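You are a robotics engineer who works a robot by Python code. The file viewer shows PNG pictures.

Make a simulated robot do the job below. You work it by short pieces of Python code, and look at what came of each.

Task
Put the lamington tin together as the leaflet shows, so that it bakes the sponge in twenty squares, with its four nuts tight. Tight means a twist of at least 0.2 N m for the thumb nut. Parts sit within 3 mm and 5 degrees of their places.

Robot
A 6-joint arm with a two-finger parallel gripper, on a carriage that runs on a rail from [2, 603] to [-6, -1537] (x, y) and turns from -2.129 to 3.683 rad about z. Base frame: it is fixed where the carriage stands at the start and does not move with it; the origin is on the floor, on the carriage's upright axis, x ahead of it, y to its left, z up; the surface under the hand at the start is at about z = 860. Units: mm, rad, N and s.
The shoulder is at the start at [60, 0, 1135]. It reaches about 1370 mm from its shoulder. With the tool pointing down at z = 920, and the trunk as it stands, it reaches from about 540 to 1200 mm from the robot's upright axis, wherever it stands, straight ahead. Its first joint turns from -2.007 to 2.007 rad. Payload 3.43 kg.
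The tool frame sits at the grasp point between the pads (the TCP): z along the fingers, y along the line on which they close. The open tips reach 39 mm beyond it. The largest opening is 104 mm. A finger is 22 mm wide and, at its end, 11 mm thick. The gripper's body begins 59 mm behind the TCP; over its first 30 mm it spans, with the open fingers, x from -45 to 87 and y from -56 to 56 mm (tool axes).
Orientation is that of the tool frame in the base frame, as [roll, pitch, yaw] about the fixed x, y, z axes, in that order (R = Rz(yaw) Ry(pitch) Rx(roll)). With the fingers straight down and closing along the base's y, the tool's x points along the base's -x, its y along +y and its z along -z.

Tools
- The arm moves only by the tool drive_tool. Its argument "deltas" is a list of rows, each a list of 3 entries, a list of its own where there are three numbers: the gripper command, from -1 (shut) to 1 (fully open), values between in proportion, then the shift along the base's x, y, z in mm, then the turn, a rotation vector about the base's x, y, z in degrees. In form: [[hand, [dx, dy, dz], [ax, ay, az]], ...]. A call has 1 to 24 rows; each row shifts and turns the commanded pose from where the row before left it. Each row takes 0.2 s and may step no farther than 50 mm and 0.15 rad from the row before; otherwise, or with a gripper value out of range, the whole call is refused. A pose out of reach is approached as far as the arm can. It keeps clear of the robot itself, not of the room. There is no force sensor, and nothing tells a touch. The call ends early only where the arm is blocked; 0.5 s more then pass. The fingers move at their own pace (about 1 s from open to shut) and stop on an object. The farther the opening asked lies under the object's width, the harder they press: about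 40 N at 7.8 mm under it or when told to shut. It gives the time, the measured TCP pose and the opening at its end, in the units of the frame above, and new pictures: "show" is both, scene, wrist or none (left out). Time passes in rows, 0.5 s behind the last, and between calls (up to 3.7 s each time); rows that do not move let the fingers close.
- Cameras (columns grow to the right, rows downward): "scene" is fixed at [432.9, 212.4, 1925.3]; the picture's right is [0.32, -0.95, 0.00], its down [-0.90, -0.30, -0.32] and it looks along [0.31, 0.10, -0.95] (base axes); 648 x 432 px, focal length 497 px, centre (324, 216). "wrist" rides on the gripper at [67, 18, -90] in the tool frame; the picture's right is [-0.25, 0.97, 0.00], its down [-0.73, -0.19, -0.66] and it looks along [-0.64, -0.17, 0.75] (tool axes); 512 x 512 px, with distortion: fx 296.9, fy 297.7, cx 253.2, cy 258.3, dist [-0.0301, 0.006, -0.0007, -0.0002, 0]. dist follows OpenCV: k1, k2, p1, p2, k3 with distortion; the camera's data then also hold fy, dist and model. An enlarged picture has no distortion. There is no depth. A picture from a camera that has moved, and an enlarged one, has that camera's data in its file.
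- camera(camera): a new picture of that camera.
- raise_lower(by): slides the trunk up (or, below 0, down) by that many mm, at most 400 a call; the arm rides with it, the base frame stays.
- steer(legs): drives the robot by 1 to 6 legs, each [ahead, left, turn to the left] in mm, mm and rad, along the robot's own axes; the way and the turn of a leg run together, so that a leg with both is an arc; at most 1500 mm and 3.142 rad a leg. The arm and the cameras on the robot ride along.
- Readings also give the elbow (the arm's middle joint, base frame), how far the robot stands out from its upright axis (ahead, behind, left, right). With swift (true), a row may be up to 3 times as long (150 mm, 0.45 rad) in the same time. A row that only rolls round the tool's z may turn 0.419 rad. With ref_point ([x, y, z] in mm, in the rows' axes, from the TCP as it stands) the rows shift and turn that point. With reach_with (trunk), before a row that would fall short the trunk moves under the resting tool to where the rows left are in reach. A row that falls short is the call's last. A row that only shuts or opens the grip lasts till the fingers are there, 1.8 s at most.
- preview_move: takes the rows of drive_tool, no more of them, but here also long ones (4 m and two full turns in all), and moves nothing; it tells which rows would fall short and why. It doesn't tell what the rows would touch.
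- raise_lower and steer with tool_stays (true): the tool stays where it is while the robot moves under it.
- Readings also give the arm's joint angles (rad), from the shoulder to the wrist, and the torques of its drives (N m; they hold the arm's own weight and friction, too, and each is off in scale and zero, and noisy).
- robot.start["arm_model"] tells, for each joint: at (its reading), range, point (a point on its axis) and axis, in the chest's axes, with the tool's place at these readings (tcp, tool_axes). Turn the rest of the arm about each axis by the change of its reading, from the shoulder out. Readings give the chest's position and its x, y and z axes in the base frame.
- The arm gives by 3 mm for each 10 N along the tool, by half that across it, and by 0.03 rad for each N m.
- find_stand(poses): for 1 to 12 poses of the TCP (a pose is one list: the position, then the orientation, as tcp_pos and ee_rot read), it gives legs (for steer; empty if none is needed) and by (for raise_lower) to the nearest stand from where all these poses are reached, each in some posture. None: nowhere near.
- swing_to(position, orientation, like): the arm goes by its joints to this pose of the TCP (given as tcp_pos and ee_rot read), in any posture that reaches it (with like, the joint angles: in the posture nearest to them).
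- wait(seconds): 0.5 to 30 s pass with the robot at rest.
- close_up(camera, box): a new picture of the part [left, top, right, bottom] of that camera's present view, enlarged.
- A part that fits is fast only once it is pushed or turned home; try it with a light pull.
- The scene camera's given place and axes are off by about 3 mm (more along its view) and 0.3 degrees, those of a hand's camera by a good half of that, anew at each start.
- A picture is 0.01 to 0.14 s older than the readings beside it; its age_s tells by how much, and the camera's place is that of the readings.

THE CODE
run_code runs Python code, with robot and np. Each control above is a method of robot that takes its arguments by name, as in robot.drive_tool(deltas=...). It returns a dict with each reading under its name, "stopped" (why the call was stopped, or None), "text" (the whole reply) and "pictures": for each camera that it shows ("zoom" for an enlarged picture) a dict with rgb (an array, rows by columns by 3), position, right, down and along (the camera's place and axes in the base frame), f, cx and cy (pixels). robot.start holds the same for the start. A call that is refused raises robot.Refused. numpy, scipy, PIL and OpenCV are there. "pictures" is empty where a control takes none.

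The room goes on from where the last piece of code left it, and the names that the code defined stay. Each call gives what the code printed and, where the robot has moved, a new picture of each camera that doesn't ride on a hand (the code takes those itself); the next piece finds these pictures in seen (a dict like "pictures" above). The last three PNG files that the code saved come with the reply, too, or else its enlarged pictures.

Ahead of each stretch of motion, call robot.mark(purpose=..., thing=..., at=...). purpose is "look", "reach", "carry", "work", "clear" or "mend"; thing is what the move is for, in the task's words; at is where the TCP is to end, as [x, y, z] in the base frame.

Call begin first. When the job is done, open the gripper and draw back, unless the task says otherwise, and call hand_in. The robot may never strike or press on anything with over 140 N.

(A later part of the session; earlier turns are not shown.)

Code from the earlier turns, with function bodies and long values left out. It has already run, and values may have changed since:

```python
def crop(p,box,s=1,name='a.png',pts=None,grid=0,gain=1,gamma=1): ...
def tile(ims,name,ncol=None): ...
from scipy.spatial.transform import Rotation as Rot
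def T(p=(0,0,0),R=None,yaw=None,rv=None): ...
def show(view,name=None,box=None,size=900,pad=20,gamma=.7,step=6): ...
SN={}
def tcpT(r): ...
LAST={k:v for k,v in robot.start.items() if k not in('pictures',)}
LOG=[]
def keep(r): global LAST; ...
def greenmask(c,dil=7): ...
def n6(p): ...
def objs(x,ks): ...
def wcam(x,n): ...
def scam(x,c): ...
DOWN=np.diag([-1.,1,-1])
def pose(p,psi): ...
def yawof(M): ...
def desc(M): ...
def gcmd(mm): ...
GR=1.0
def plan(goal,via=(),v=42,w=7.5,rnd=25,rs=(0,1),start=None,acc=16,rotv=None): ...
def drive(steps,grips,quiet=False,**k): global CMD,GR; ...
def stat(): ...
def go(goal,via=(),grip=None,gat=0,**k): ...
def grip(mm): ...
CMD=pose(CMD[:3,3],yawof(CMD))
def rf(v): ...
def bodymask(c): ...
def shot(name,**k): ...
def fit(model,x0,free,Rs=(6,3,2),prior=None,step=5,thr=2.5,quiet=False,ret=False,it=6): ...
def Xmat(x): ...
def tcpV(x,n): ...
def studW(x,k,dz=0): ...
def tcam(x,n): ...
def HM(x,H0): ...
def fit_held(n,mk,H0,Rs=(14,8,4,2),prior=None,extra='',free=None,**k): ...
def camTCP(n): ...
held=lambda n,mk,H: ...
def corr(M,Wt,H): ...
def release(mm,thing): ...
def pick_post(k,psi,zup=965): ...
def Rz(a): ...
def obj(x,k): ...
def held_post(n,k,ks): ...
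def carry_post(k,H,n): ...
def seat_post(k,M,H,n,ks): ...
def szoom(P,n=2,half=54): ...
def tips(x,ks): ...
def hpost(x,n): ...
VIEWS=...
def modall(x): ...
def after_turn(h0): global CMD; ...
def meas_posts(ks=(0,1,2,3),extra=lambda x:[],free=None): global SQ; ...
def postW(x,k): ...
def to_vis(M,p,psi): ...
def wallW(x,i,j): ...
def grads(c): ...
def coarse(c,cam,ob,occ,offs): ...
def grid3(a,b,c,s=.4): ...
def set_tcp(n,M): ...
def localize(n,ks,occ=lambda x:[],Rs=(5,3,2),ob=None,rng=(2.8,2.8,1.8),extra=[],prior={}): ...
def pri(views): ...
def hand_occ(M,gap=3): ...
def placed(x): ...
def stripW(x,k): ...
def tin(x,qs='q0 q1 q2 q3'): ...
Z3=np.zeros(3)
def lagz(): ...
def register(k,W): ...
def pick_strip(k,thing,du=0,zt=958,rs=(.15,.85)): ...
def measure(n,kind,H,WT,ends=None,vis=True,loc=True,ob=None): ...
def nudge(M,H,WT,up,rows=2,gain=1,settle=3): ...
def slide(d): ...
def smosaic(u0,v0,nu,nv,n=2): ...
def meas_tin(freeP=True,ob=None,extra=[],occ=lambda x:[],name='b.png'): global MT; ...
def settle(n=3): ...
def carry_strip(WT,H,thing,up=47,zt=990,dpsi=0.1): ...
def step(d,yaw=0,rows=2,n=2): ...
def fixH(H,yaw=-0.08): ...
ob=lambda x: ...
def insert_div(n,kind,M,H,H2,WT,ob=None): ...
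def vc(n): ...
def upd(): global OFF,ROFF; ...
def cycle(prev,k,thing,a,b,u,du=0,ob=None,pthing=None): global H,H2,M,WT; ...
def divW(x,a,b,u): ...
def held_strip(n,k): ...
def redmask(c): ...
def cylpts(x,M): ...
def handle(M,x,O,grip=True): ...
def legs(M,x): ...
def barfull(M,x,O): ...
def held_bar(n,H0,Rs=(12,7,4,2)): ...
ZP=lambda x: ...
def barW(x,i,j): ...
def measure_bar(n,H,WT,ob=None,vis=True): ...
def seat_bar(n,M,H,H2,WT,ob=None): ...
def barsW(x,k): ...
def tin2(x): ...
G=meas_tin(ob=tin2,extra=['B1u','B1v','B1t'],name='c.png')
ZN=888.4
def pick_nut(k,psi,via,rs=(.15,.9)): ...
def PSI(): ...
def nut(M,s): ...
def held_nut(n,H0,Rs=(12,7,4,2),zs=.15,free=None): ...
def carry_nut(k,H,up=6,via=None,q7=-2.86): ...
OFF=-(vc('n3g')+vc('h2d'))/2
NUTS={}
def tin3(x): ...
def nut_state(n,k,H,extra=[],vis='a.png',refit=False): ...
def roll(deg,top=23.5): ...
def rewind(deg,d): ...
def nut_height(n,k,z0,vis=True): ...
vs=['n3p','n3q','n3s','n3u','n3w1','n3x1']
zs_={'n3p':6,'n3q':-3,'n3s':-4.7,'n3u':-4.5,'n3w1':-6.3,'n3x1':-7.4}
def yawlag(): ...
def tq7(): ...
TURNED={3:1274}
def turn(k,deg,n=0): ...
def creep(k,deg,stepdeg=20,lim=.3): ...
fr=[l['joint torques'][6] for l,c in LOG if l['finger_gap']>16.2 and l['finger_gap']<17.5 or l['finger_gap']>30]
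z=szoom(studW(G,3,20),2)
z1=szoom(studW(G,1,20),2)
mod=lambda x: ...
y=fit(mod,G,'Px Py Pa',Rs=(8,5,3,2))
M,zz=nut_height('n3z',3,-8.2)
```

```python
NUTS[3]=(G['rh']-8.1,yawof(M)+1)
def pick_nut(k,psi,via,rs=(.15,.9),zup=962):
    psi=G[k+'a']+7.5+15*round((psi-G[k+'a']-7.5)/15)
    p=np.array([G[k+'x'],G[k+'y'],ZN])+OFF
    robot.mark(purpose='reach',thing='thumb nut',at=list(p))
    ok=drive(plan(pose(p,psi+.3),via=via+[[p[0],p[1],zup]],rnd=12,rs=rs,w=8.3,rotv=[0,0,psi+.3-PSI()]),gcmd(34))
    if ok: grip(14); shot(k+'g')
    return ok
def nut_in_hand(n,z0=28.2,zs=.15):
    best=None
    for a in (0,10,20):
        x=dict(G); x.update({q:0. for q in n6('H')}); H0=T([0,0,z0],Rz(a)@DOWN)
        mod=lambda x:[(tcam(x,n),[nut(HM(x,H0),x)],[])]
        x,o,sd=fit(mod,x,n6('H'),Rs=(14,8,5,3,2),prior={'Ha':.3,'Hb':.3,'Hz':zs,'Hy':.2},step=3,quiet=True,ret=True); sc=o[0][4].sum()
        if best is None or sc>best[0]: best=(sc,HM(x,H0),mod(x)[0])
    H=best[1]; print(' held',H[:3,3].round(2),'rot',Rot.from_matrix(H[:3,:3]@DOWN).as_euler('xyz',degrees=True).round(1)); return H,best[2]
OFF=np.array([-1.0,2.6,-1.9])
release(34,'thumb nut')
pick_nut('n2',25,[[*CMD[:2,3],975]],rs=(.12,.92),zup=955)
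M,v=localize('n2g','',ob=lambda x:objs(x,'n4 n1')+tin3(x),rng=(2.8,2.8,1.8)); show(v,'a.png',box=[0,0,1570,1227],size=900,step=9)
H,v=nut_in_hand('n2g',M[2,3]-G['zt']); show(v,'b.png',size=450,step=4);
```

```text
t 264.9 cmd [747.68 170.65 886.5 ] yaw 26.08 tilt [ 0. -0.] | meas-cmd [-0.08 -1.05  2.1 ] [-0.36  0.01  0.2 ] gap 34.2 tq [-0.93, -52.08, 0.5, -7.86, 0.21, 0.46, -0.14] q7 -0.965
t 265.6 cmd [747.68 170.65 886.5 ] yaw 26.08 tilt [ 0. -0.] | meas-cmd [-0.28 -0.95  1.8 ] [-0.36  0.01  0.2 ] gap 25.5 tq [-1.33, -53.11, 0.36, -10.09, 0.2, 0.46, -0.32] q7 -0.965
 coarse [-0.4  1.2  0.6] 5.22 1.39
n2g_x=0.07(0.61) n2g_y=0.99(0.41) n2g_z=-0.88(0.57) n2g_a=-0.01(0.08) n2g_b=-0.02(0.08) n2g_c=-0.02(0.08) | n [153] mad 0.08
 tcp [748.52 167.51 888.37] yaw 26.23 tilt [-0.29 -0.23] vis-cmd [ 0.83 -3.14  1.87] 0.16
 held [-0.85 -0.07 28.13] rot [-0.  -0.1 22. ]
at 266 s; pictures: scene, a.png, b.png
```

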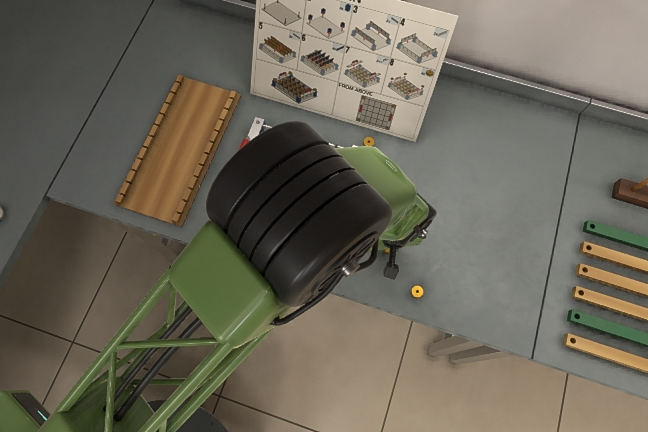

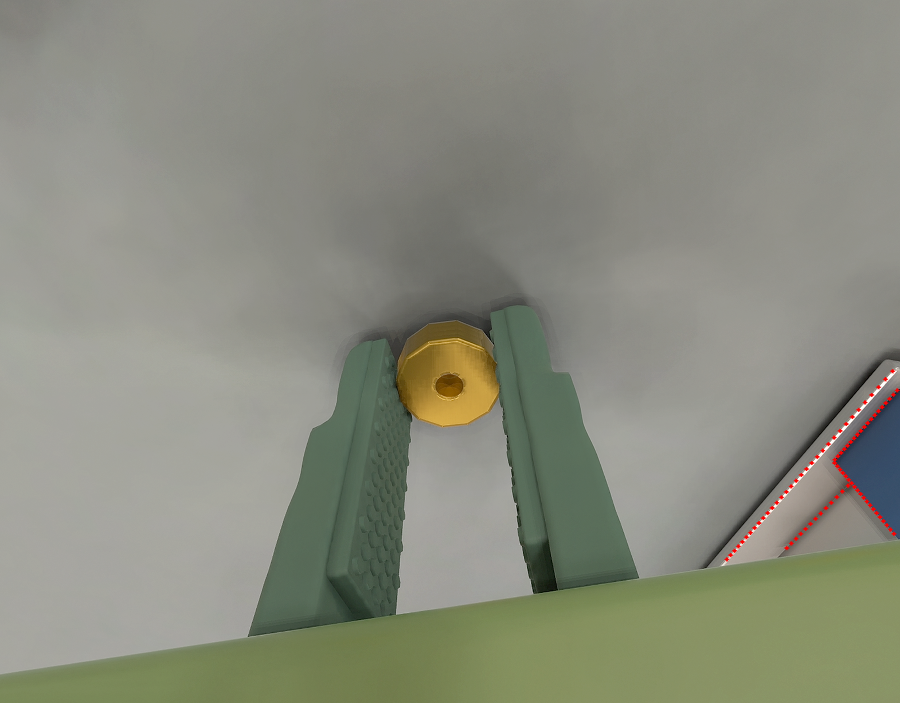

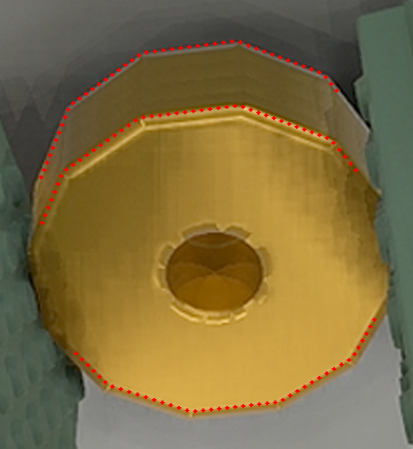

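```python
OFF=np.array([-0.9,2.8,-1.9])
S=studW(G,0)
carry_nut(0,H,up=5,via=[[*CMD[:2,3],1004],[1002]])
shot('n2p'); H,_=nut_in_hand('n2p',H[2,3]); M,H2,d=nut_state('n2p',0,H)
```

```text
t 270.6 cmd [926.16 536.73 952.3 ] yaw 160.62 tilt [ 0. -0.] | meas-cmd [-0.06 -1.03  3.2 ] [ 0.06 -0.27  0.07] gap 25.5 tq [-2.21, -53.87, 0.78, -11.91, 0.2, 0.39, -0.04] q7 -2.843
 held [-1.23 -0.03 28.16] rot [ 0.1  0.1 22.7]
 coarse [-0.8 -2.8 -0.6] 5.22 1.69
n2p_x=0.14(0.03) n2p_y=2.98(0.04) n2p_z=0.69(0.06) n2p_a=0.06(0.03) n2p_b=-0.02(0.02) n2p_c=-0.10(0.01) | n [2633] mad 0.28
 tcp [925.95 534.64 955.45] yaw 160.77 tilt [ 0.25 -0.19] vis-cmd [-0.21 -2.09  3.14] 0.15
 nut bottom from stud tip [-1.39  0.91  6.22] tilt [ 0.25 -0.3 ] mount [0.2, 0.39, -0.04]
at 271 s; pictures: scene, a.png
```

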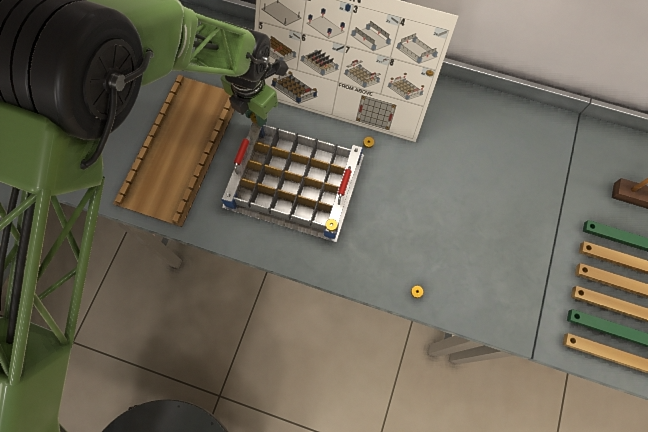

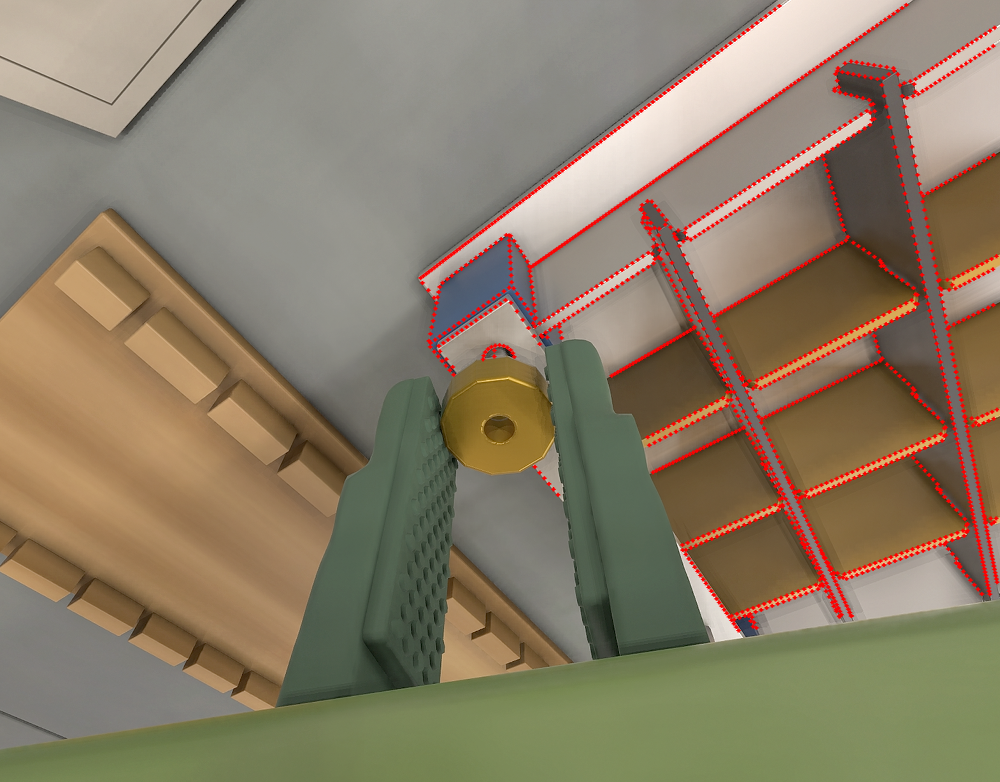

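```python
Mh=M.copy(); G=meas_tin(ob=tin3,extra=['B1u','B1v','B1t','B2u','B2v','B2t'],occ=lambda x:hand_occ(Mh,25),name='c.png')
H[0,3]=-1.05; H[2,3]=27.9
M,H2,d=nut_state('n2p',0,H,vis=None)
def lower_nut(d,total):
    drive([(np.array([-d[0]*.95,-d[1]*.95,-1.5]),Z3),(np.array([0,0,-1.5]),Z3)]+[(np.array([0,0,-(total-3)*f]),Z3) for f in (.22,.28,.28,.22)]+settle(1),GR)
lower_nut(d,d[2]+3.8+1.1)
shot('n2r'); M,H2,d=nut_state('n2r',0,H); nut_height('n2r',0,-3.7)
```

```text
Px=834.54(0.05) Py=414.99(0.05) Pa=1.04(0.03) q0x=0.19(0.31) q0y=-0.06(0.23) q0a=0.27(0.86) q1x=-0.05(0.27) q1y=0.15(0.12) q1a=0.49(0.46) q2x=0.01(0.14) q2y=-0.10(0.14) q2a=-0.42(0.50) q3x=0.15(0.17) q3y=0.03(0.12) q3a=0.60(0.46) L1u=-0.24(0.14) L1v=0.10(0.07) L1t=-0.05(0.05) L2u=-0.02(0.13) L2v=-0.09(0.07) L2t=-0.11(0.05) S1u=0.09(1.00) S1v=0.54(0.17) S1t=0.03(0.17) S2u=-0.17(1.00) S2v=-0.22(1.00) S2t=-0.03(1.00) G1u=0.34(0.15) G1v=0.52(0.06) G1t=-0.04(0.05) G2u=-0.50(0.14) G2v=-0.15(0.06) G2t=-0.05(0.05) G3u=-0.79(0.15) G3v=0.13(0.07) G3t=0.05(0.05) K1u=-0.08(0.23) K1v=0.13(0.07) K1t=-0.25(0.05) K2u=-0.23(0.26) K2v=-0.12(0.07) K2t=-0.03(0.05) K3u=0.21(0.29) K3v=-0.31(0.07) K3t=-0.21(0.05) K4u=0.31(0.34) K4v=-0.15(0.07) K4t=-0.10(0.05) B1u=0.27(0.17) B1v=-0.27(0.08) B1t=-0.02(0.06) B2u=-0.56(0.16) B2v=-0.10(0.07) B2t=0.23(0.05) | n [5989] mad 0.18
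   L1 [-94.23  -0.56  42.06] 90.11
   L2 [93.45 -0.25 42.06] 89.89
   S1 [ -0.09 117.34  42.06] -0.11
   S2 [  -0.49 -117.72   42.06] 0.05
   G1 [-47.26  -0.49  42.06] 89.96
   G2 [-0.42 -0.38 42.06] 89.95
   G3 [46.7  -0.61 42.06] 89.93
   K1 [-0.65 70.16 42.06] -0.16
   K2 [-0.39 22.88 42.06] 0.05
   K3 [ -0.53 -23.73  42.06] -0.14
   K4 [ -0.27 -71.28  42.06] 0.13
 coarse [-0.8 -2.8 -0.6] 5.36 1.69
n2p_x=0.15(0.04) n2p_y=3.01(0.04) n2p_z=0.66(0.06) n2p_a=0.04(0.03) n2p_b=-0.02(0.02) n2p_c=0.02(0.01) | n [2642] mad 0.29
 tcp [925.95 534.61 955.48] yaw 160.65 tilt [ 0.24 -0.19] vis-cmd [-0.21 -2.12  3.18] 0.03
 nut bottom from stud tip [-1.18  0.88  6.51] tilt [ 0.24 -0.3 ] mount [0.2, 0.39, -0.04]
t 272.1 cmd [927.28 535.9  940.89] yaw 160.62 tilt [ 0. -0.] | meas-cmd [-0.18 -1.4   4.31] [-0.04 -0.23  0.07] gap 25.5 tq [-1.94, -54.09, 1.26, -11.11, 0.33, 0.39, -0.22] q7 -2.841
 coarse [-1.2 -2.4 -0. ] 5.14 1.65
n2r_x=-0.27(0.04) n2r_y=2.69(0.04) n2r_z=0.18(0.06) n2r_a=-0.01(0.03) n2r_b=0.05(0.02) n2r_c=0.16(0.02) | n [2370] mad 0.31
 tcp [927.38 533.72 944.86] yaw 160.57 tilt [ 0.19 -0.14] vis-cmd [ 0.1  -2.18  3.97] -0.05
 nut bottom from stud tip [ 0.23 -0.04 -4.11] tilt [ 0.19 -0.25] mount [0.33, 0.39, -0.22]
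 coarse [-1.2 -2.4 -0. ] 5.14 1.65
n2r_x=-0.27(0.04) n2r_y=2.69(0.04) n2r_z=0.18(0.06) n2r_a=-0.01(0.03) n2r_b=0.05(0.02) n2r_c=0.16(0.02) | n [2359] mad 0.31
 tcp [927.38 533.72 944.86] yaw 160.57 tilt [ 0.19 -0.14] vis-cmd [ 0.1  -2.18  3.97] -0.05
 nut z -4.54 yaw-in-hand 7.3  xy 0.01 -0.01  tcp-above-nut 28.33
at 272 s; pictures: scene, c.png, a.png, b.png
```

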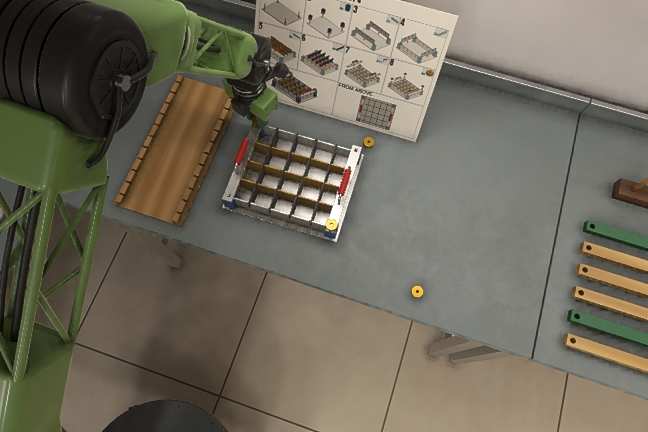

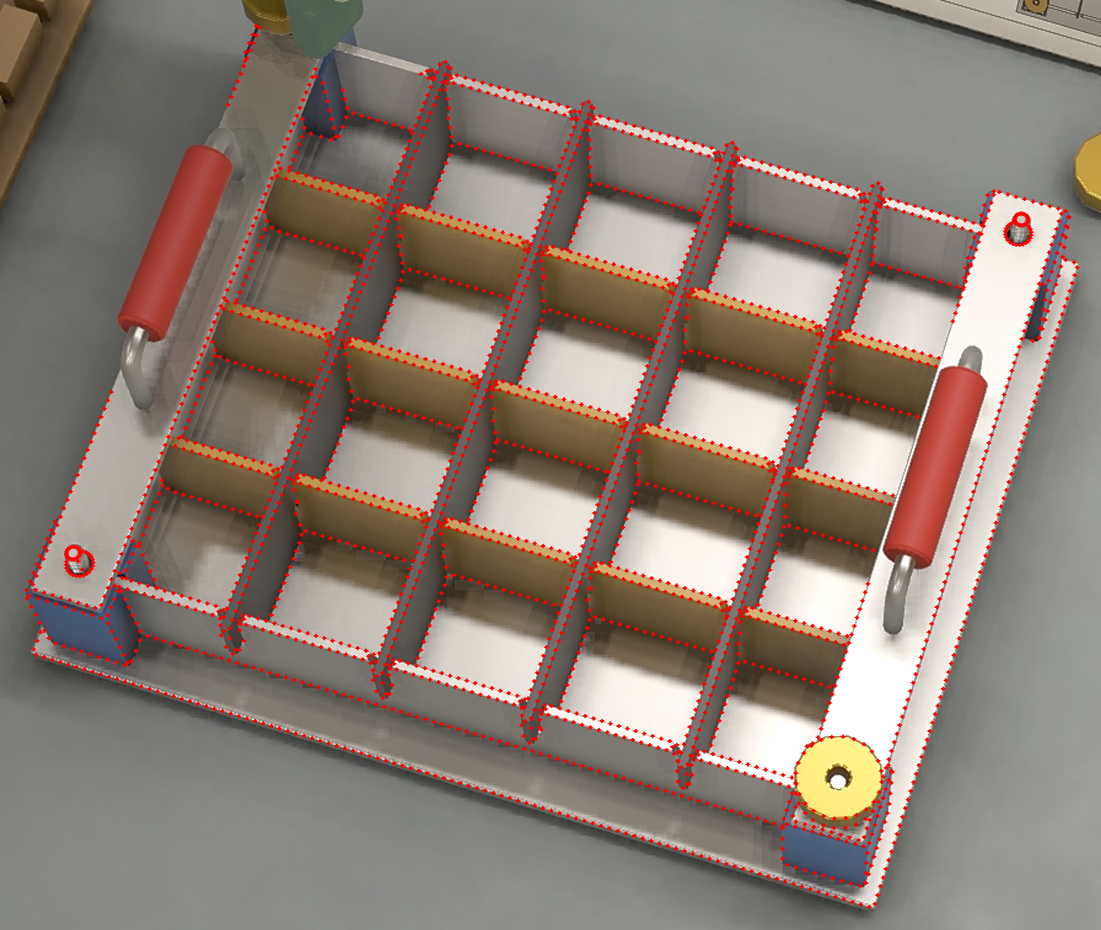

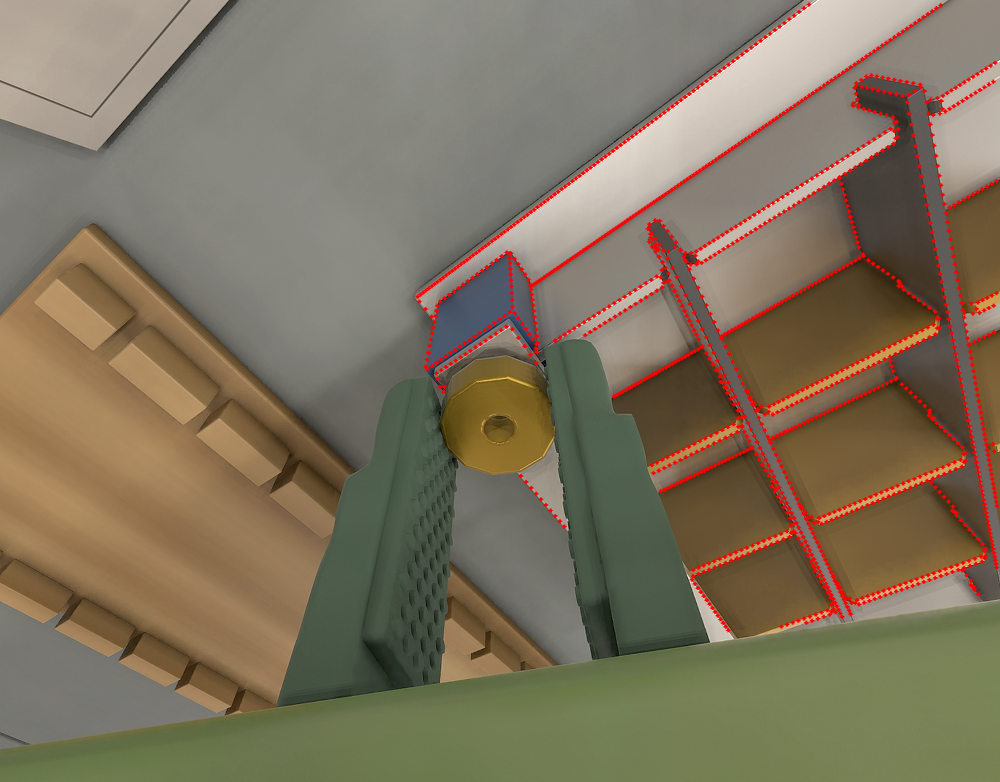

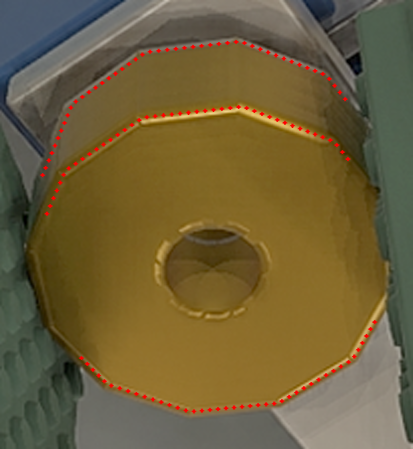

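```python
def turn_about(k,deg,hx):
    global CMD
    c=CMD[:3,:3]@np.array([hx,0,0]); C=CMD[:3,3]+c; p0=CMD[:3,3].copy()
    try:
        ok=drive(roll(-deg)+settle(1),GR,quiet=True,ref_point=[float(a) for a in c])
        if ok: CMD[:3,3]=C-CMD[:3,:3]@np.array([hx,0,0])
    except robot.Refused as e:
        print('refused',e); return False
    TURNED[k]=TURNED.get(k,0)+deg; stat(); return ok
robot.mark(purpose='work',thing='thumb nut',at=list(CMD[:3,3]))
drive([(np.array([0,0,-.4]),Z3)],GR,quiet=True) if False else None
if turn_about(0,328,-1.15):
    shot('n2s'); M,z=nut_height('n2s',0,-5.2)
```

```text
t 276.5 cmd [927.32 536.53 940.89] yaw -167.38 tilt [ 0. -0.] | meas-cmd [-0.22 -2.63  2.51] [ 0.05  0.19 -0.13] gap 25.5 tq [-1.85, -53.28, 0.05, -10.42, 0.25, 0.36, -0.25] q7 2.887
 coarse [ 0.4 -2.  -0. ] 5.32 2.12
n2s_x=-0.15(0.04) n2s_y=1.90(0.04) n2s_z=-0.12(0.07) n2s_a=0.05(0.03) n2s_b=0.04(0.03) n2s_c=0.04(0.02) | n [1862] mad 0.24
 tcp [927.53 534.23 943.9 ] yaw -167.59 tilt [0.13 0.28] vis-cmd [ 0.21 -2.3   3.01] -0.21
 nut z -5.40 yaw-in-hand 8.9  xy -0.02 -0.01  tcp-above-nut 28.23
at 277 s; pictures: scene, b.png
```

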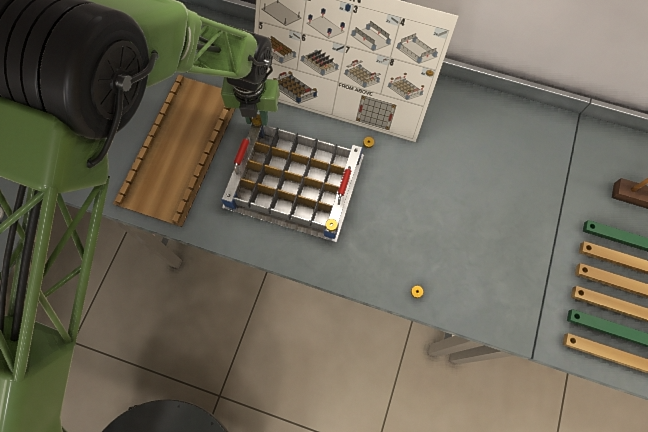

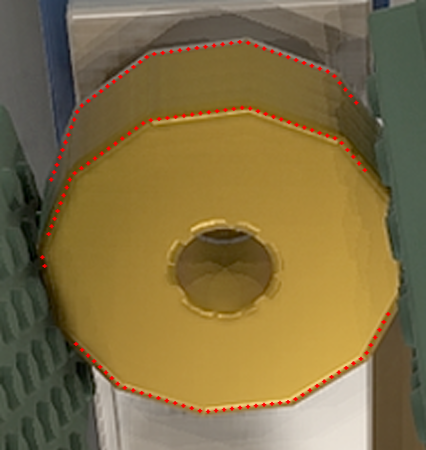

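```python
def pull_test(k,n,z):
    z0=tcpV(G,list(SN)[-1])[2,3]
    step([0,0,2.5],0,rows=1,n=2); shot(n); M,z=nut_height(n,k,z,False); print(' rose by',round(M[2,3]-z0,2)); return M,z,M[2,3]-z0<.35
M,z,ok=pull_test(0,'n2t',z)
if ok:
    dxy=studW(G,0)[:2]-M[:2,3]; print(dxy)
    rewind(330,[dxy[0],dxy[1],-2.7])
    turn(0,330,1); shot('n2v'); M,z=nut_height('n2v',0,z-.9)
```

```text
t 277.2 cmd [927.32 536.53 943.39] yaw -167.38 tilt [ 0. -0.] | meas-cmd [-0.22 -2.63  0.01] [ 0.05  0.19 -0.13] gap 25.5 tq [-1.02, -58.92, -0.16, -14.02, 0.2, 0.3, -0.25] q7 2.887
 coarse [ 0. -2. -0.] 5.35 2.06
n2t_x=-0.20(0.04) n2t_y=1.90(0.04) n2t_z=-0.23(0.07) n2t_a=0.04(0.03) n2t_b=0.05(0.03) n2t_c=0.08(0.02) | n [1860] mad 0.24
 tcp [927.54 534.26 943.94] yaw -167.57 tilt [0.13 0.3 ] vis-cmd [ 0.23 -2.27  0.55] -0.2
 nut z -5.39 yaw-in-hand 8.3  xy -0.04 -0.01  tcp-above-nut 28.26
 rose by 0.04
[-1.304 -0.035]
t 283.0 cmd [926.01 536.49 940.69] yaw 162.62 tilt [ 0. -0.] | meas-cmd [ 0.39 -0.69  2.41] [ 0.19  0.12 -0.04] gap 25.7 tq [-1.53, -55.21, 1.52, -10.94, 0.29, 0.26, -0.08] q7 -2.878
  t 287.8 turned 658 tq7 -0.25 lag -0.13 gap 25.7 q7 2.887
 coarse [ 0.  -1.2 -0. ] 5.33 2.1
n2v_x=0.03(0.04) n2v_y=0.95(0.04) n2v_z=-0.50(0.07) n2v_a=0.04(0.03) n2v_b=0.03(0.03) n2v_c=0.10(0.02) | n [1843] mad 0.24
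 tcp [926.7  534.09 942.28] yaw -167.59 tilt [0.1  0.29] vis-cmd [ 0.68 -2.4   1.59] -0.22
 nut z -6.33 yaw-in-hand 7.6  xy -0.04 -0.01  tcp-above-nut 27.55
at 288 s; pictures: scene, b.png
```

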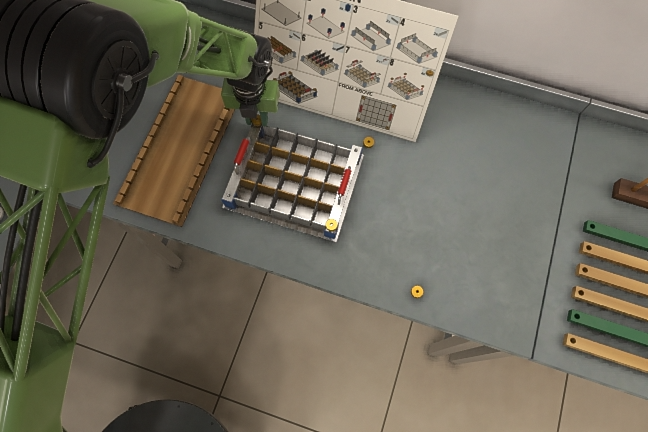

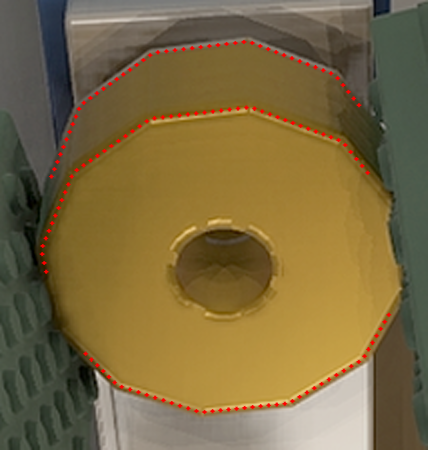

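```python
rewind(330,[-.2,0,-.5]); turn(0,330,1)
if LAST['finger_gap']<24.6:
    rewind(315,[0,0,-.9]); turn(0,315,1)
shot('n2x'); M,z=nut_height('n2x',0,-8.0)
```

```text
t 294.2 cmd [925.81 536.49 940.19] yaw 162.62 tilt [ 0. -0.] | meas-cmd [-0.01 -1.69  2.81] [ 0.31 -0.1   0.02] gap 24.0 tq [-1.04, -55.56, -0.14, -11.96, 0.16, -0.01, -0.08] q7 -2.88
  t 298.5 turned 988 tq7 -0.14 lag -0.02 gap 24.0 q7 2.885
t 303.9 cmd [925.81 536.49 939.29] yaw 147.62 tilt [ 0. -0.] | meas-cmd [ 0.79 -1.19  2.61] [0.06 0.03 0.18] gap 24.0 tq [-1.73, -55.79, 0.35, -10.8, 0.53, 0.27, -0.24] q7 -2.613
  t 308.4 turned 1303 tq7 -0.30 lag -0.08 gap 24.0 q7 2.885
 coarse [-0.4 -1.2  0.6] 5.15 2.07
n2x_x=-0.21(0.04) n2x_y=1.17(0.04) n2x_z=-0.55(0.07) n2x_a=0.03(0.03) n2x_b=-0.01(0.03) n2x_c=0.22(0.02) | n [1836] mad 0.25
 tcp [926.35 534.03 941.37] yaw -167.61 tilt [0.1  0.12] vis-cmd [ 0.53 -2.47  2.08] -0.23
 nut z -8.13 yaw-in-hand 22.6  xy -0.04 -0.00  tcp-above-nut 28.43
at 308 s; pictures: scene, b.png
```

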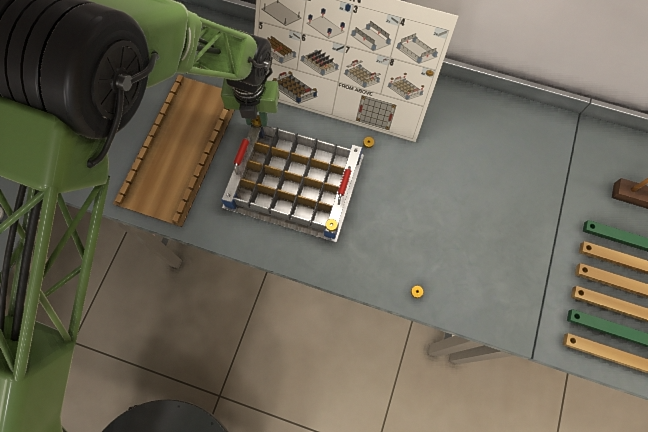

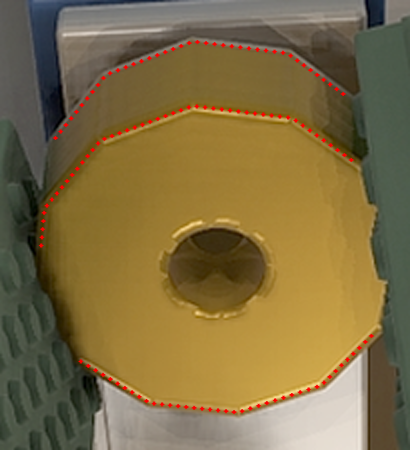

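```python
ok=rewind(270,[0,0,-0.6]); print(LAST['finger_gap'])
if ok and LAST['finger_gap']<24.6:
    turn(0,70)
    if tq7()<.15 and yawlag()<.6: print(creep(0,180,stepdeg=20,lim=.15))
stat()
```

```text
t 314.0 cmd [925.81 536.49 938.69] yaw 102.62 tilt [ 0. -0.] | meas-cmd [ 0.29 -1.49  2.41] [0.13 0.18 0.2 ] gap 23.9 tq [1.32, -55.08, 0.99, -8.94, 0.26, 1.22, 0.09] q7 -1.833
23.9
  t 315.3 turned 1373 tq7 0.13 lag -0.10 gap 23.9 q7 -0.606
  t 315.9 turned 1393 tq7 -0.36 lag 0.02 gap 23.9 q7 -0.258
  t 316.5 turned 1413 tq7 -0.13 lag -0.05 gap 23.9 q7 0.093
  t 317.1 turned 1433 tq7 -0.13 lag 0.01 gap 23.9 q7 0.442
  t 317.9 turned 1453 tq7 0.03 lag 0.30 gap 23.9 q7 0.791
  t 318.4 turned 1473 tq7 0.30 lag 0.82 gap 24.5 q7 1.131
resist
t 318.4 cmd [925.81 536.49 938.69] yaw -67.38 tilt [ 0. -0.] | meas-cmd [ 0.19 -0.89  0.71] [-0.1  -0.2   0.82] gap 24.5 tq [-0.19, -56.55, -0.57, -12.01, 0.46, 0.62, 0.3] q7 1.131
at 318 s; pictures: scene
```

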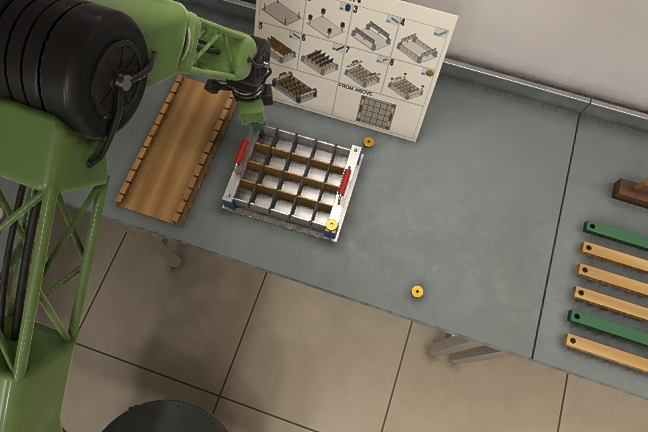

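```python
r=robot.wait(seconds=0.5); keep(r); stat()
```

```text
t 318.9 cmd [925.81 536.49 938.69] yaw -67.38 tilt [ 0. -0.] | meas-cmd [ 0.19 -0.89  0.71] [-0.12 -0.15  0.48] gap 24.5 tq [0.61, -55.53, 0.18, -12.1, 0.31, 0.46, 0.23] q7 1.134
at 319 s; pictures: scene
```

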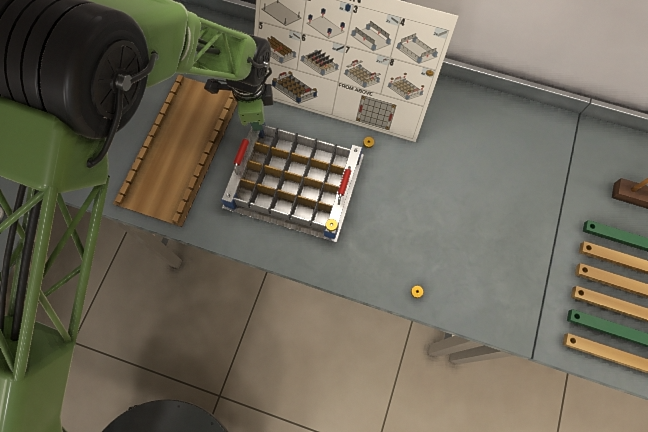

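```python
turn(0,8,1); stat()
shot('n2t'); M,z=nut_height('n2t',0,-8.5)
```

```text
t 319.5 turned 1481 tq7 0.65 lag 1.43 gap 24.5 q7 1.26
t 319.5 cmd [925.81 536.49 938.69] yaw -75.38 tilt [ 0. -0.] | meas-cmd [-0.01 -0.69  0.71] [-0.11 -0.24  1.43] gap 24.5 tq [1.52, -53.93, -0.71, -8.62, 0.78, 1.07, 0.65] q7 1.26
 coarse [ 2.8 -2.  -0.6] 4.97 1.84
n2t_x=-2.47(0.04) n2t_y=2.45(0.04) n2t_z=0.76(0.07) n2t_a=0.02(0.02) n2t_b=-0.16(0.03) n2t_c=-0.00(0.02) | n [1940] mad 0.37
 tcp [926.39 534.81 940.74] yaw -74.01 tilt [-0.32 -0.26] vis-cmd [ 0.57 -1.69  2.05] 1.37
 nut z -8.47 yaw-in-hand 25.8  xy -0.04 0.01  tcp-above-nut 28.14
at 319 s; pictures: scene, b.png
```

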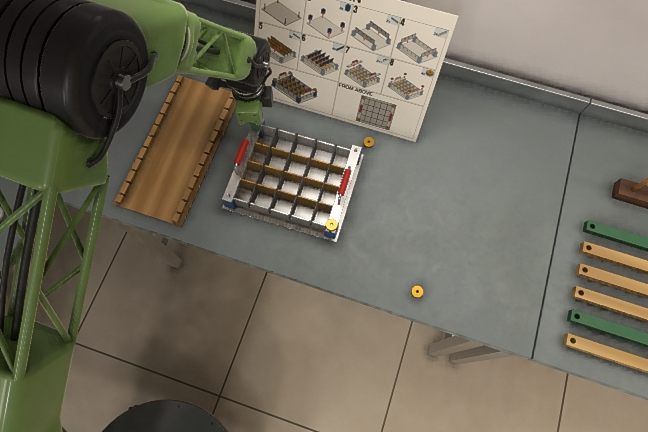

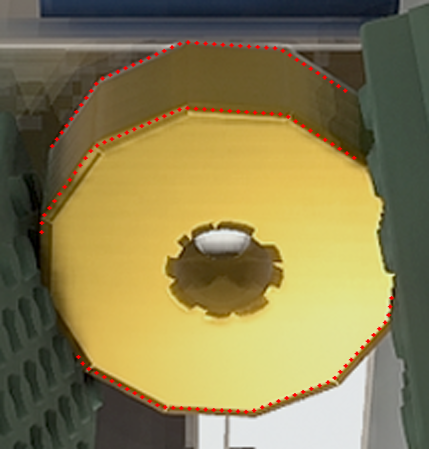

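```python
print(NUTS)
print({k:round(G[k],2) for k in G if k.startswith('n1') and len(k)==3 or k.startswith('n4') and len(k)==3})
print([studW(G,k,G['rh']).round(1) for k in range(4)], OFF, PSI())
```

```text
{3: (np.float64(46.70807675678629), np.float64(-84.9870364433056))}
{'n1x': np.float64(982.01), 'n1y': np.float64(280.72), 'n1a': np.float64(4.35), 'n4x': np.float64(674.72), 'n4y': np.float64(80.45), 'n4a': np.float64(12.62)}
[array([926.2, 534.2, 921.1]), array([930.5, 299.2, 921.1]), array([738.6, 530.8, 921.1]), array([742.8, 295.8, 921.1])] [-0.9  2.8 -1.9] -75.37644981055196
at 319 s; pictures: none, as the robot has not moved
```

```python
NUTS[0]=(G['rh']-8.47,yawof(M)+25.8); print(NUTS,G['rh'])
y=meas_tin(ob=tin3,occ=lambda x:hand_occ(M,25))
print({k:(round(G[k],2),round(y[k],2)) for k in ['Px','Py','Pa']})
```

```text
{3: (np.float64(46.70807675678629), np.float64(-84.9870364433056)), 0: (np.float64(46.33807675678629), np.float64(-48.205660775523796))} 54.80807675678629
Px=833.96(0.04) Py=415.26(0.03) Pa=1.27(0.02) q0x=0.20(0.67) q0y=-0.06(1.00) q0a=0.27(0.99) q1x=-0.01(0.26) q1y=0.14(0.10) q1a=0.50(0.46) q2x=0.04(0.14) q2y=-0.08(0.13) q2a=-0.45(0.51) q3x=0.21(0.16) q3y=-0.00(0.11) q3a=0.58(0.46) L1u=-0.21(0.14) L1v=0.08(0.06) L1t=-0.05(0.04) L2u=-0.03(0.12) L2v=-0.09(0.06) L2t=-0.09(0.05) S1u=0.09(1.00) S1v=0.54(0.17) S1t=0.03(0.18) S2u=-0.17(1.00) S2v=-0.22(1.00) S2t=-0.03(1.00) G1u=0.35(0.14) G1v=0.51(0.06) G1t=-0.02(0.04) G2u=-0.47(0.13) G2v=-0.16(0.06) G2t=-0.04(0.04) G3u=-0.79(0.14) G3v=0.13(0.06) G3t=0.07(0.05) K1u=-0.07(0.23) K1v=0.13(0.06) K1t=-0.24(0.05) K2u=-0.19(0.27) K2v=-0.12(0.06) K2t=-0.04(0.05) K3u=0.26(0.29) K3v=-0.28(0.05) K3t=-0.18(0.05) K4u=0.36(0.34) K4v=-0.15(0.05) K4t=-0.09(0.05) | n [5906] mad 0.18
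   L1 [-94.21  -0.53  42.06] 90.11
   L2 [93.45 -0.26 42.06] 89.91
   S1 [ -0.09 117.34  42.06] -0.1
   S2 [  -0.49 -117.72   42.06] 0.05
   G1 [-47.26  -0.48  42.06] 89.97
   G2 [-0.41 -0.35 42.06] 89.96
   G3 [46.7  -0.6  42.06] 89.95
   K1 [-0.64 70.16 42.06] -0.15
   K2 [-0.35 22.88 42.06] 0.05
   K3 [ -0.48 -23.7   42.06] -0.11
   K4 [ -0.22 -71.28  42.06] 0.13
{'Px': (np.float64(834.54), np.float64(833.96)), 'Py': (np.float64(414.99), np.float64(415.26)), 'Pa': (np.float64(1.04), np.float64(1.27))}
at 319 s; pictures: b.png
```

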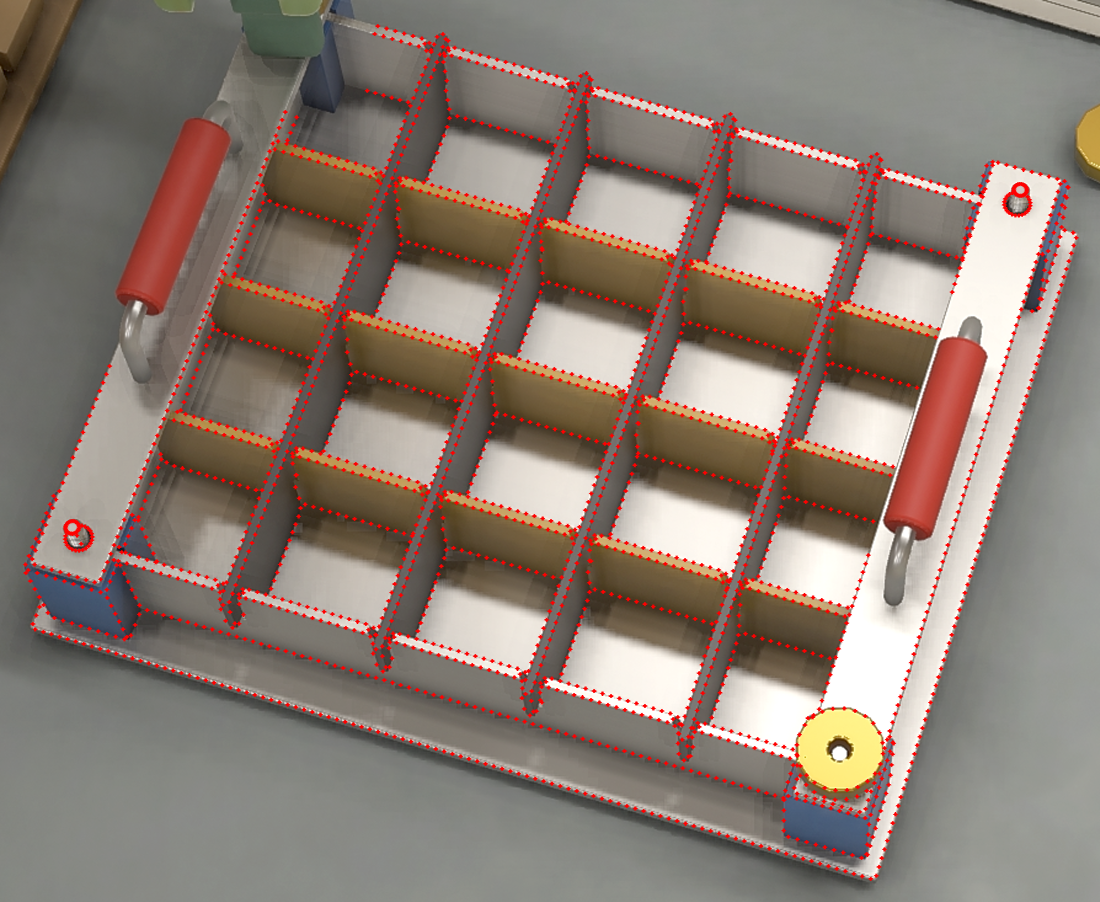

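```python
G.update({k:y[k] for k in ['Px','Py','Pa']})
OFF=np.array([-0.7,2.5,-1.9])
release(34,'thumb nut')
ok=pick_nut('n1',0,[[*CMD[:2,3],978]],rs=(.15,.85),zup=962)
M,v=localize('n1g','',ob=lambda x:objs(x,'n4')+tin3(x),rng=(2.8,2.8,1.8))
H,v2=nut_in_hand('n1g',M[2,3]-G['zt'])
show(v,'a.png',box=[0,0,1570,1227],size=1000,step=9); show(v2,'b.png',size=450,step=4)
```

```text
t 323.5 cmd [981.31 283.22 886.5 ] yaw -2.85 tilt [ 0. -0.] | meas-cmd [ 0.49 -0.82  1.7 ] [-0.2   0.07  0.24] gap 34.4 tq [-2.12, -59.33, 0.68, -12.65, 0.38, 0.2, -0.04] q7 -0.248
t 324.2 cmd [981.31 283.22 886.5 ] yaw -2.85 tilt [ 0. -0.] | meas-cmd [ 0.69 -0.92  2.9 ] [-0.2   0.07  0.24] gap 24.1 tq [-1.78, -60.41, 0.22, -13.06, 0.36, 0.28, -0.04] q7 -0.248
 coarse [-0.4  0.8  0.6] 4.51 1.1
n1g_x=0.27(0.03) n1g_y=0.74(0.04) n1g_z=-0.64(0.08) n1g_a=0.02(0.07) n1g_b=-0.19(0.04) n1g_c=-0.05(0.03) | n [659] mad 0.45
 tcp [980.74 281.86 889.9 ] yaw -2.52 tilt [-0.18 -0.11] vis-cmd [-0.57 -1.35  3.4 ] 0.34
 held [-1.46 -0.09 29.64] rot [-0.  0. 13.]
at 324 s; pictures: scene, a.png, b.png
```

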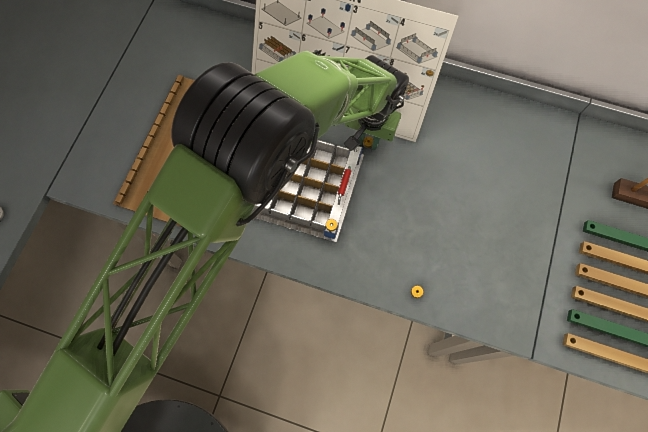

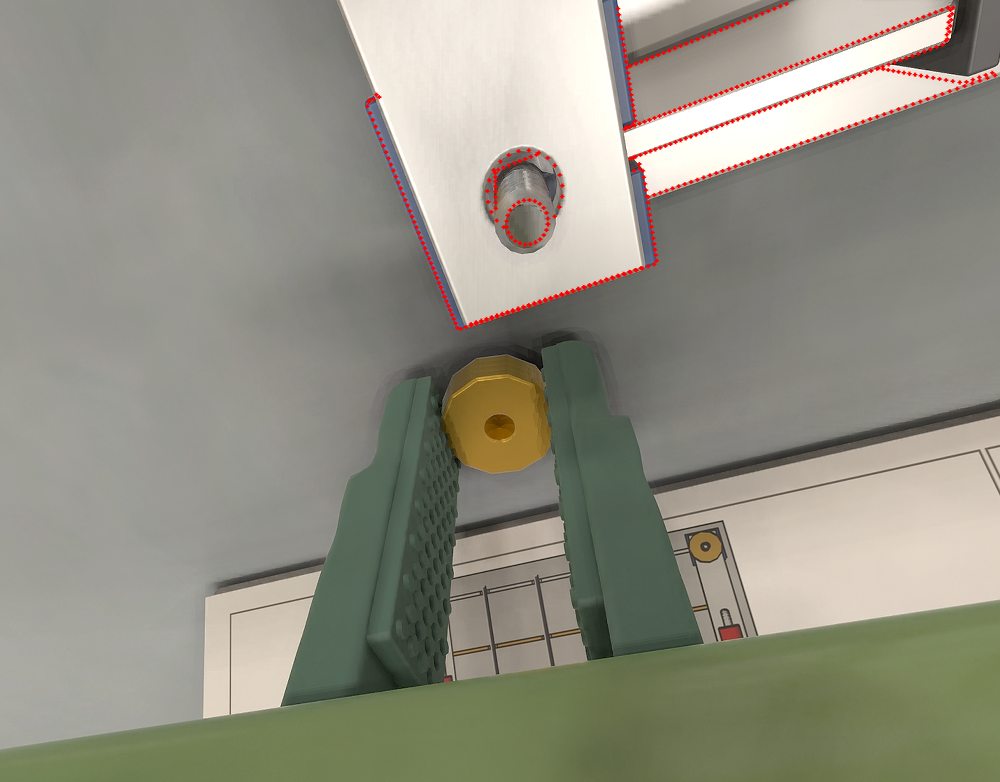

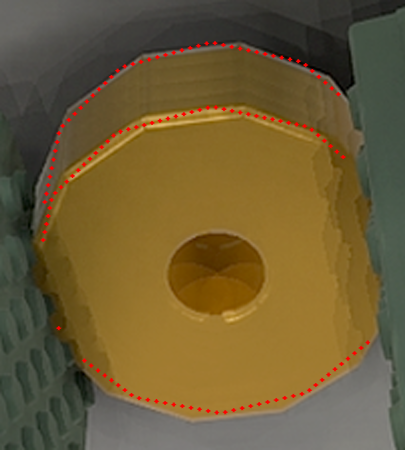

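```python
def nut_in_hand2(n,z0=28.2,zs=.15,x0=0.):
    res=[]
    for a in (0,5,10,15,20,25):
        x=dict(G); x.update({q:0. for q in n6('H')}); H0=T([x0,0,z0],Rz(a)@DOWN)
        mod=lambda x:[(tcam(x,n),[nut(HM(x,H0),x)],[])]
        x,o,sd=fit(mod,x,n6('H'),Rs=(10,8,5,3,2,2),prior={'Ha':.3,'Hb':.3,'Hz':zs,'Hy':.2},step=3,quiet=True,ret=True); sc=o[0][4].sum()
        Hh=HM(x,H0); res.append((sc,Hh,mod(x)[0])); print(a,round(sc,1),Hh[:3,3].round(2),Rot.from_matrix(Hh[:3,:3]@DOWN).as_euler('xyz',degrees=True).round(1))
    best=max(res,key=lambda r:r[0]); return best[1],best[2]
H,v2=nut_in_hand2('n1g',29.2,1.0,-1.)
show(v2,'b.png',size=600,step=4)
```

```text
0 164.3 [ 0.19  0.18 26.4 ] [ 0.2 -0.3 -7.7]
5 151.9 [-0.41  0.06 27.43] [ 0.1 -0.1 -1.7]
10 158.7 [-0.13  0.05 27.05] [-0.  -0.1 18.9]
15 164.3 [ 0.19  0.18 26.4 ] [ 0.  -0.3 22.3]
20 164.3 [ 0.19  0.18 26.4 ] [ 0.  -0.3 22.3]
25 164.3 [ 0.19  0.18 26.4 ] [ 0.  -0.3 22.3]
at 324 s; pictures: b.png
```

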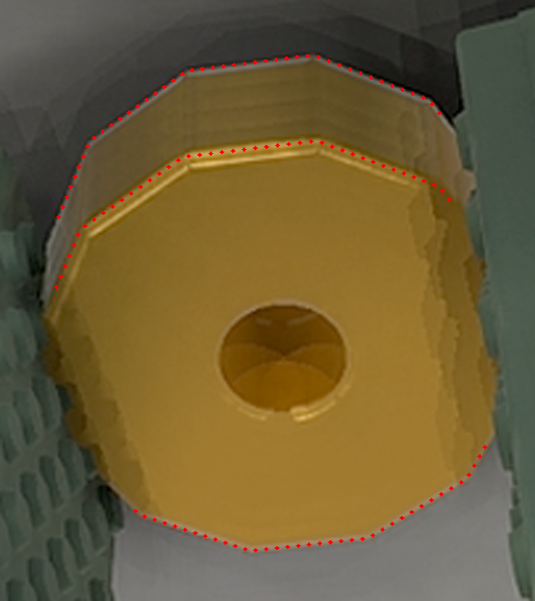

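```python
print(list(SN)[-22:])
for n in ['n3g','n2g','n1g']:
    print(n,[k for k in SN[n] if k not in ('rgb','mask')])
    print(SN[n]['cmd'][:3,3].round(2), tcpV(G,n)[:3,3].round(2))
    Hh,_=nut_in_hand2(n,28,1.0,0.)
```

```text
['n3g', 'n3p', 'n3q', 'n3r', 'n3s', 'n3t', 'n3u', 'n3v', 'n3w0', 'n3x0', 'n3w1', 'n3x1', 'n3y', 'n3z', 'n2g', 'n2p', 'n2r', 'n2s', 'n2t', 'n2v', 'n2x', 'n1g']
n3g ['position', 'right', 'down', 'along', 'f', 'cx', 'cy', 'read', 'cmd', 'ov', '_f', '_id', '_g']
[686.24 236.61 886.5 ] [686.77 233.97 888.38]
0 172.4 [ 0.13 -0.09 28.45] [ 0.   0.  13.9]
5 173.2 [ 0.12 -0.1  28.46] [ 0.  0. 14.]
10 173.1 [ 0.12 -0.1  28.46] [ 0.  0. 14.]
15 170.6 [ 0.11 -0.1  28.47] [ 0.   0.1 14. ]
20 173.1 [ 0.12 -0.1  28.46] [ 0.  0. 14.]
25 171.5 [ 0.09 -0.09 28.5 ] [ 0.   0.1 14.1]
n2g ['position', 'right', 'down', 'along', 'f', 'cx', 'cy', 'read', 'cmd', 'ov', '_f', '_id', '_g']
[747.68 170.65 886.5 ] [748.52 167.51 888.37]
0 177.0 [-0.85 -0.06 28.13] [ 0.1 -0.1 -7.5]
5 177.0 [-0.86 -0.06 28.13] [ 0.1 -0.1 -7.5]
10 177.9 [-0.85 -0.06 28.13] [ 0.  -0.2 22.4]
15 177.0 [-0.85 -0.06 28.13] [ 0.  -0.2 22.5]
20 177.1 [-0.85 -0.06 28.13] [ 0.  -0.2 22.5]
25 177.1 [-0.85 -0.06 28.13] [ 0.  -0.2 22.5]
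n1g ['position', 'right', 'down', 'along', 'f', 'cx', 'cy', 'read', 'cmd', 'ov', '_f', '_id', '_g']
[981.31 283.22 886.5 ] [980.74 281.86 889.9 ]
0 164.3 [ 0.25  0.2  26.29] [ 0.2 -0.2 -7.7]
5 163.3 [ 0.25  0.19 26.29] [ 0.1 -0.2 -7.7]
10 160.3 [ 0.25  0.19 26.3 ] [ 0.  -0.3 22.1]
15 164.3 [ 0.25  0.2  26.29] [ 0.  -0.3 22.3]
20 164.3 [ 0.25  0.2  26.29] [ 0.  -0.3 22.3]
25 164.3 [ 0.25  0.2  26.29] [ 0.  -0.3 22.3]
at 324 s; pictures: none, as the robot has not moved
```

```python
H=T([-0.3,0,27.5],Rz(22.4)@DOWN)
OFF=np.array([-0.5,2.3,-2.0])
carry_nut(1,H,up=5.5,via=[[*CMD[:2,3],970],[970]])
shot('n1p'); H,v2=nut_in_hand2('n1p',27.5,1.0,-.3); show(v2,'b.png',size=600,step=4)
M,H2,d=nut_state('n1p',1,H)
```

```text
t 329.8 cmd [930.15 301.95 952.07] yaw 146.71 tilt [ 0. -0.] | meas-cmd [ 0.05 -0.85  1.43] [0.12 0.13 0.17] gap 24.1 tq [-2.42, -57.75, 1.66, -12.14, 0.43, 0.48, -0.07] q7 -2.861
0 154.8 [-0.59 -0.06 27.44] [-0.1  0.2 -7.7]
5 152.5 [-0.59 -0.03 27.42] [ 0.   0.1 -5.9]
10 152.5 [-0.54 -0.05 27.37] [ 0.   0.1 21.6]
15 153.8 [-0.59 -0.07 27.44] [ 0.1  0.2 22.3]
20 153.8 [-0.59 -0.07 27.44] [ 0.1  0.2 22.3]
25 153.8 [-0.59 -0.07 27.44] [ 0.1  0.2 22.3]
 coarse [-2.8 -2.4  0.6] 5.31 2.0
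n1p_x=-0.68(0.05) n1p_y=3.61(0.05) n1p_z=-0.86(0.09) n1p_a=0.05(0.03) n1p_b=-0.02(0.04) n1p_c=-0.00(0.01) | n [1807] mad 0.41
 tcp [929.59 300.31 955.06] yaw 146.88 tilt [0.24 0.15] vis-cmd [-0.56 -1.65  3.  ] 0.17
 nut bottom from stud tip [-1.34  0.98  6.56] tilt [ 0.07 -0.03] mount [0.43, 0.48, -0.07]
at 330 s; pictures: scene, b.png, a.png
```

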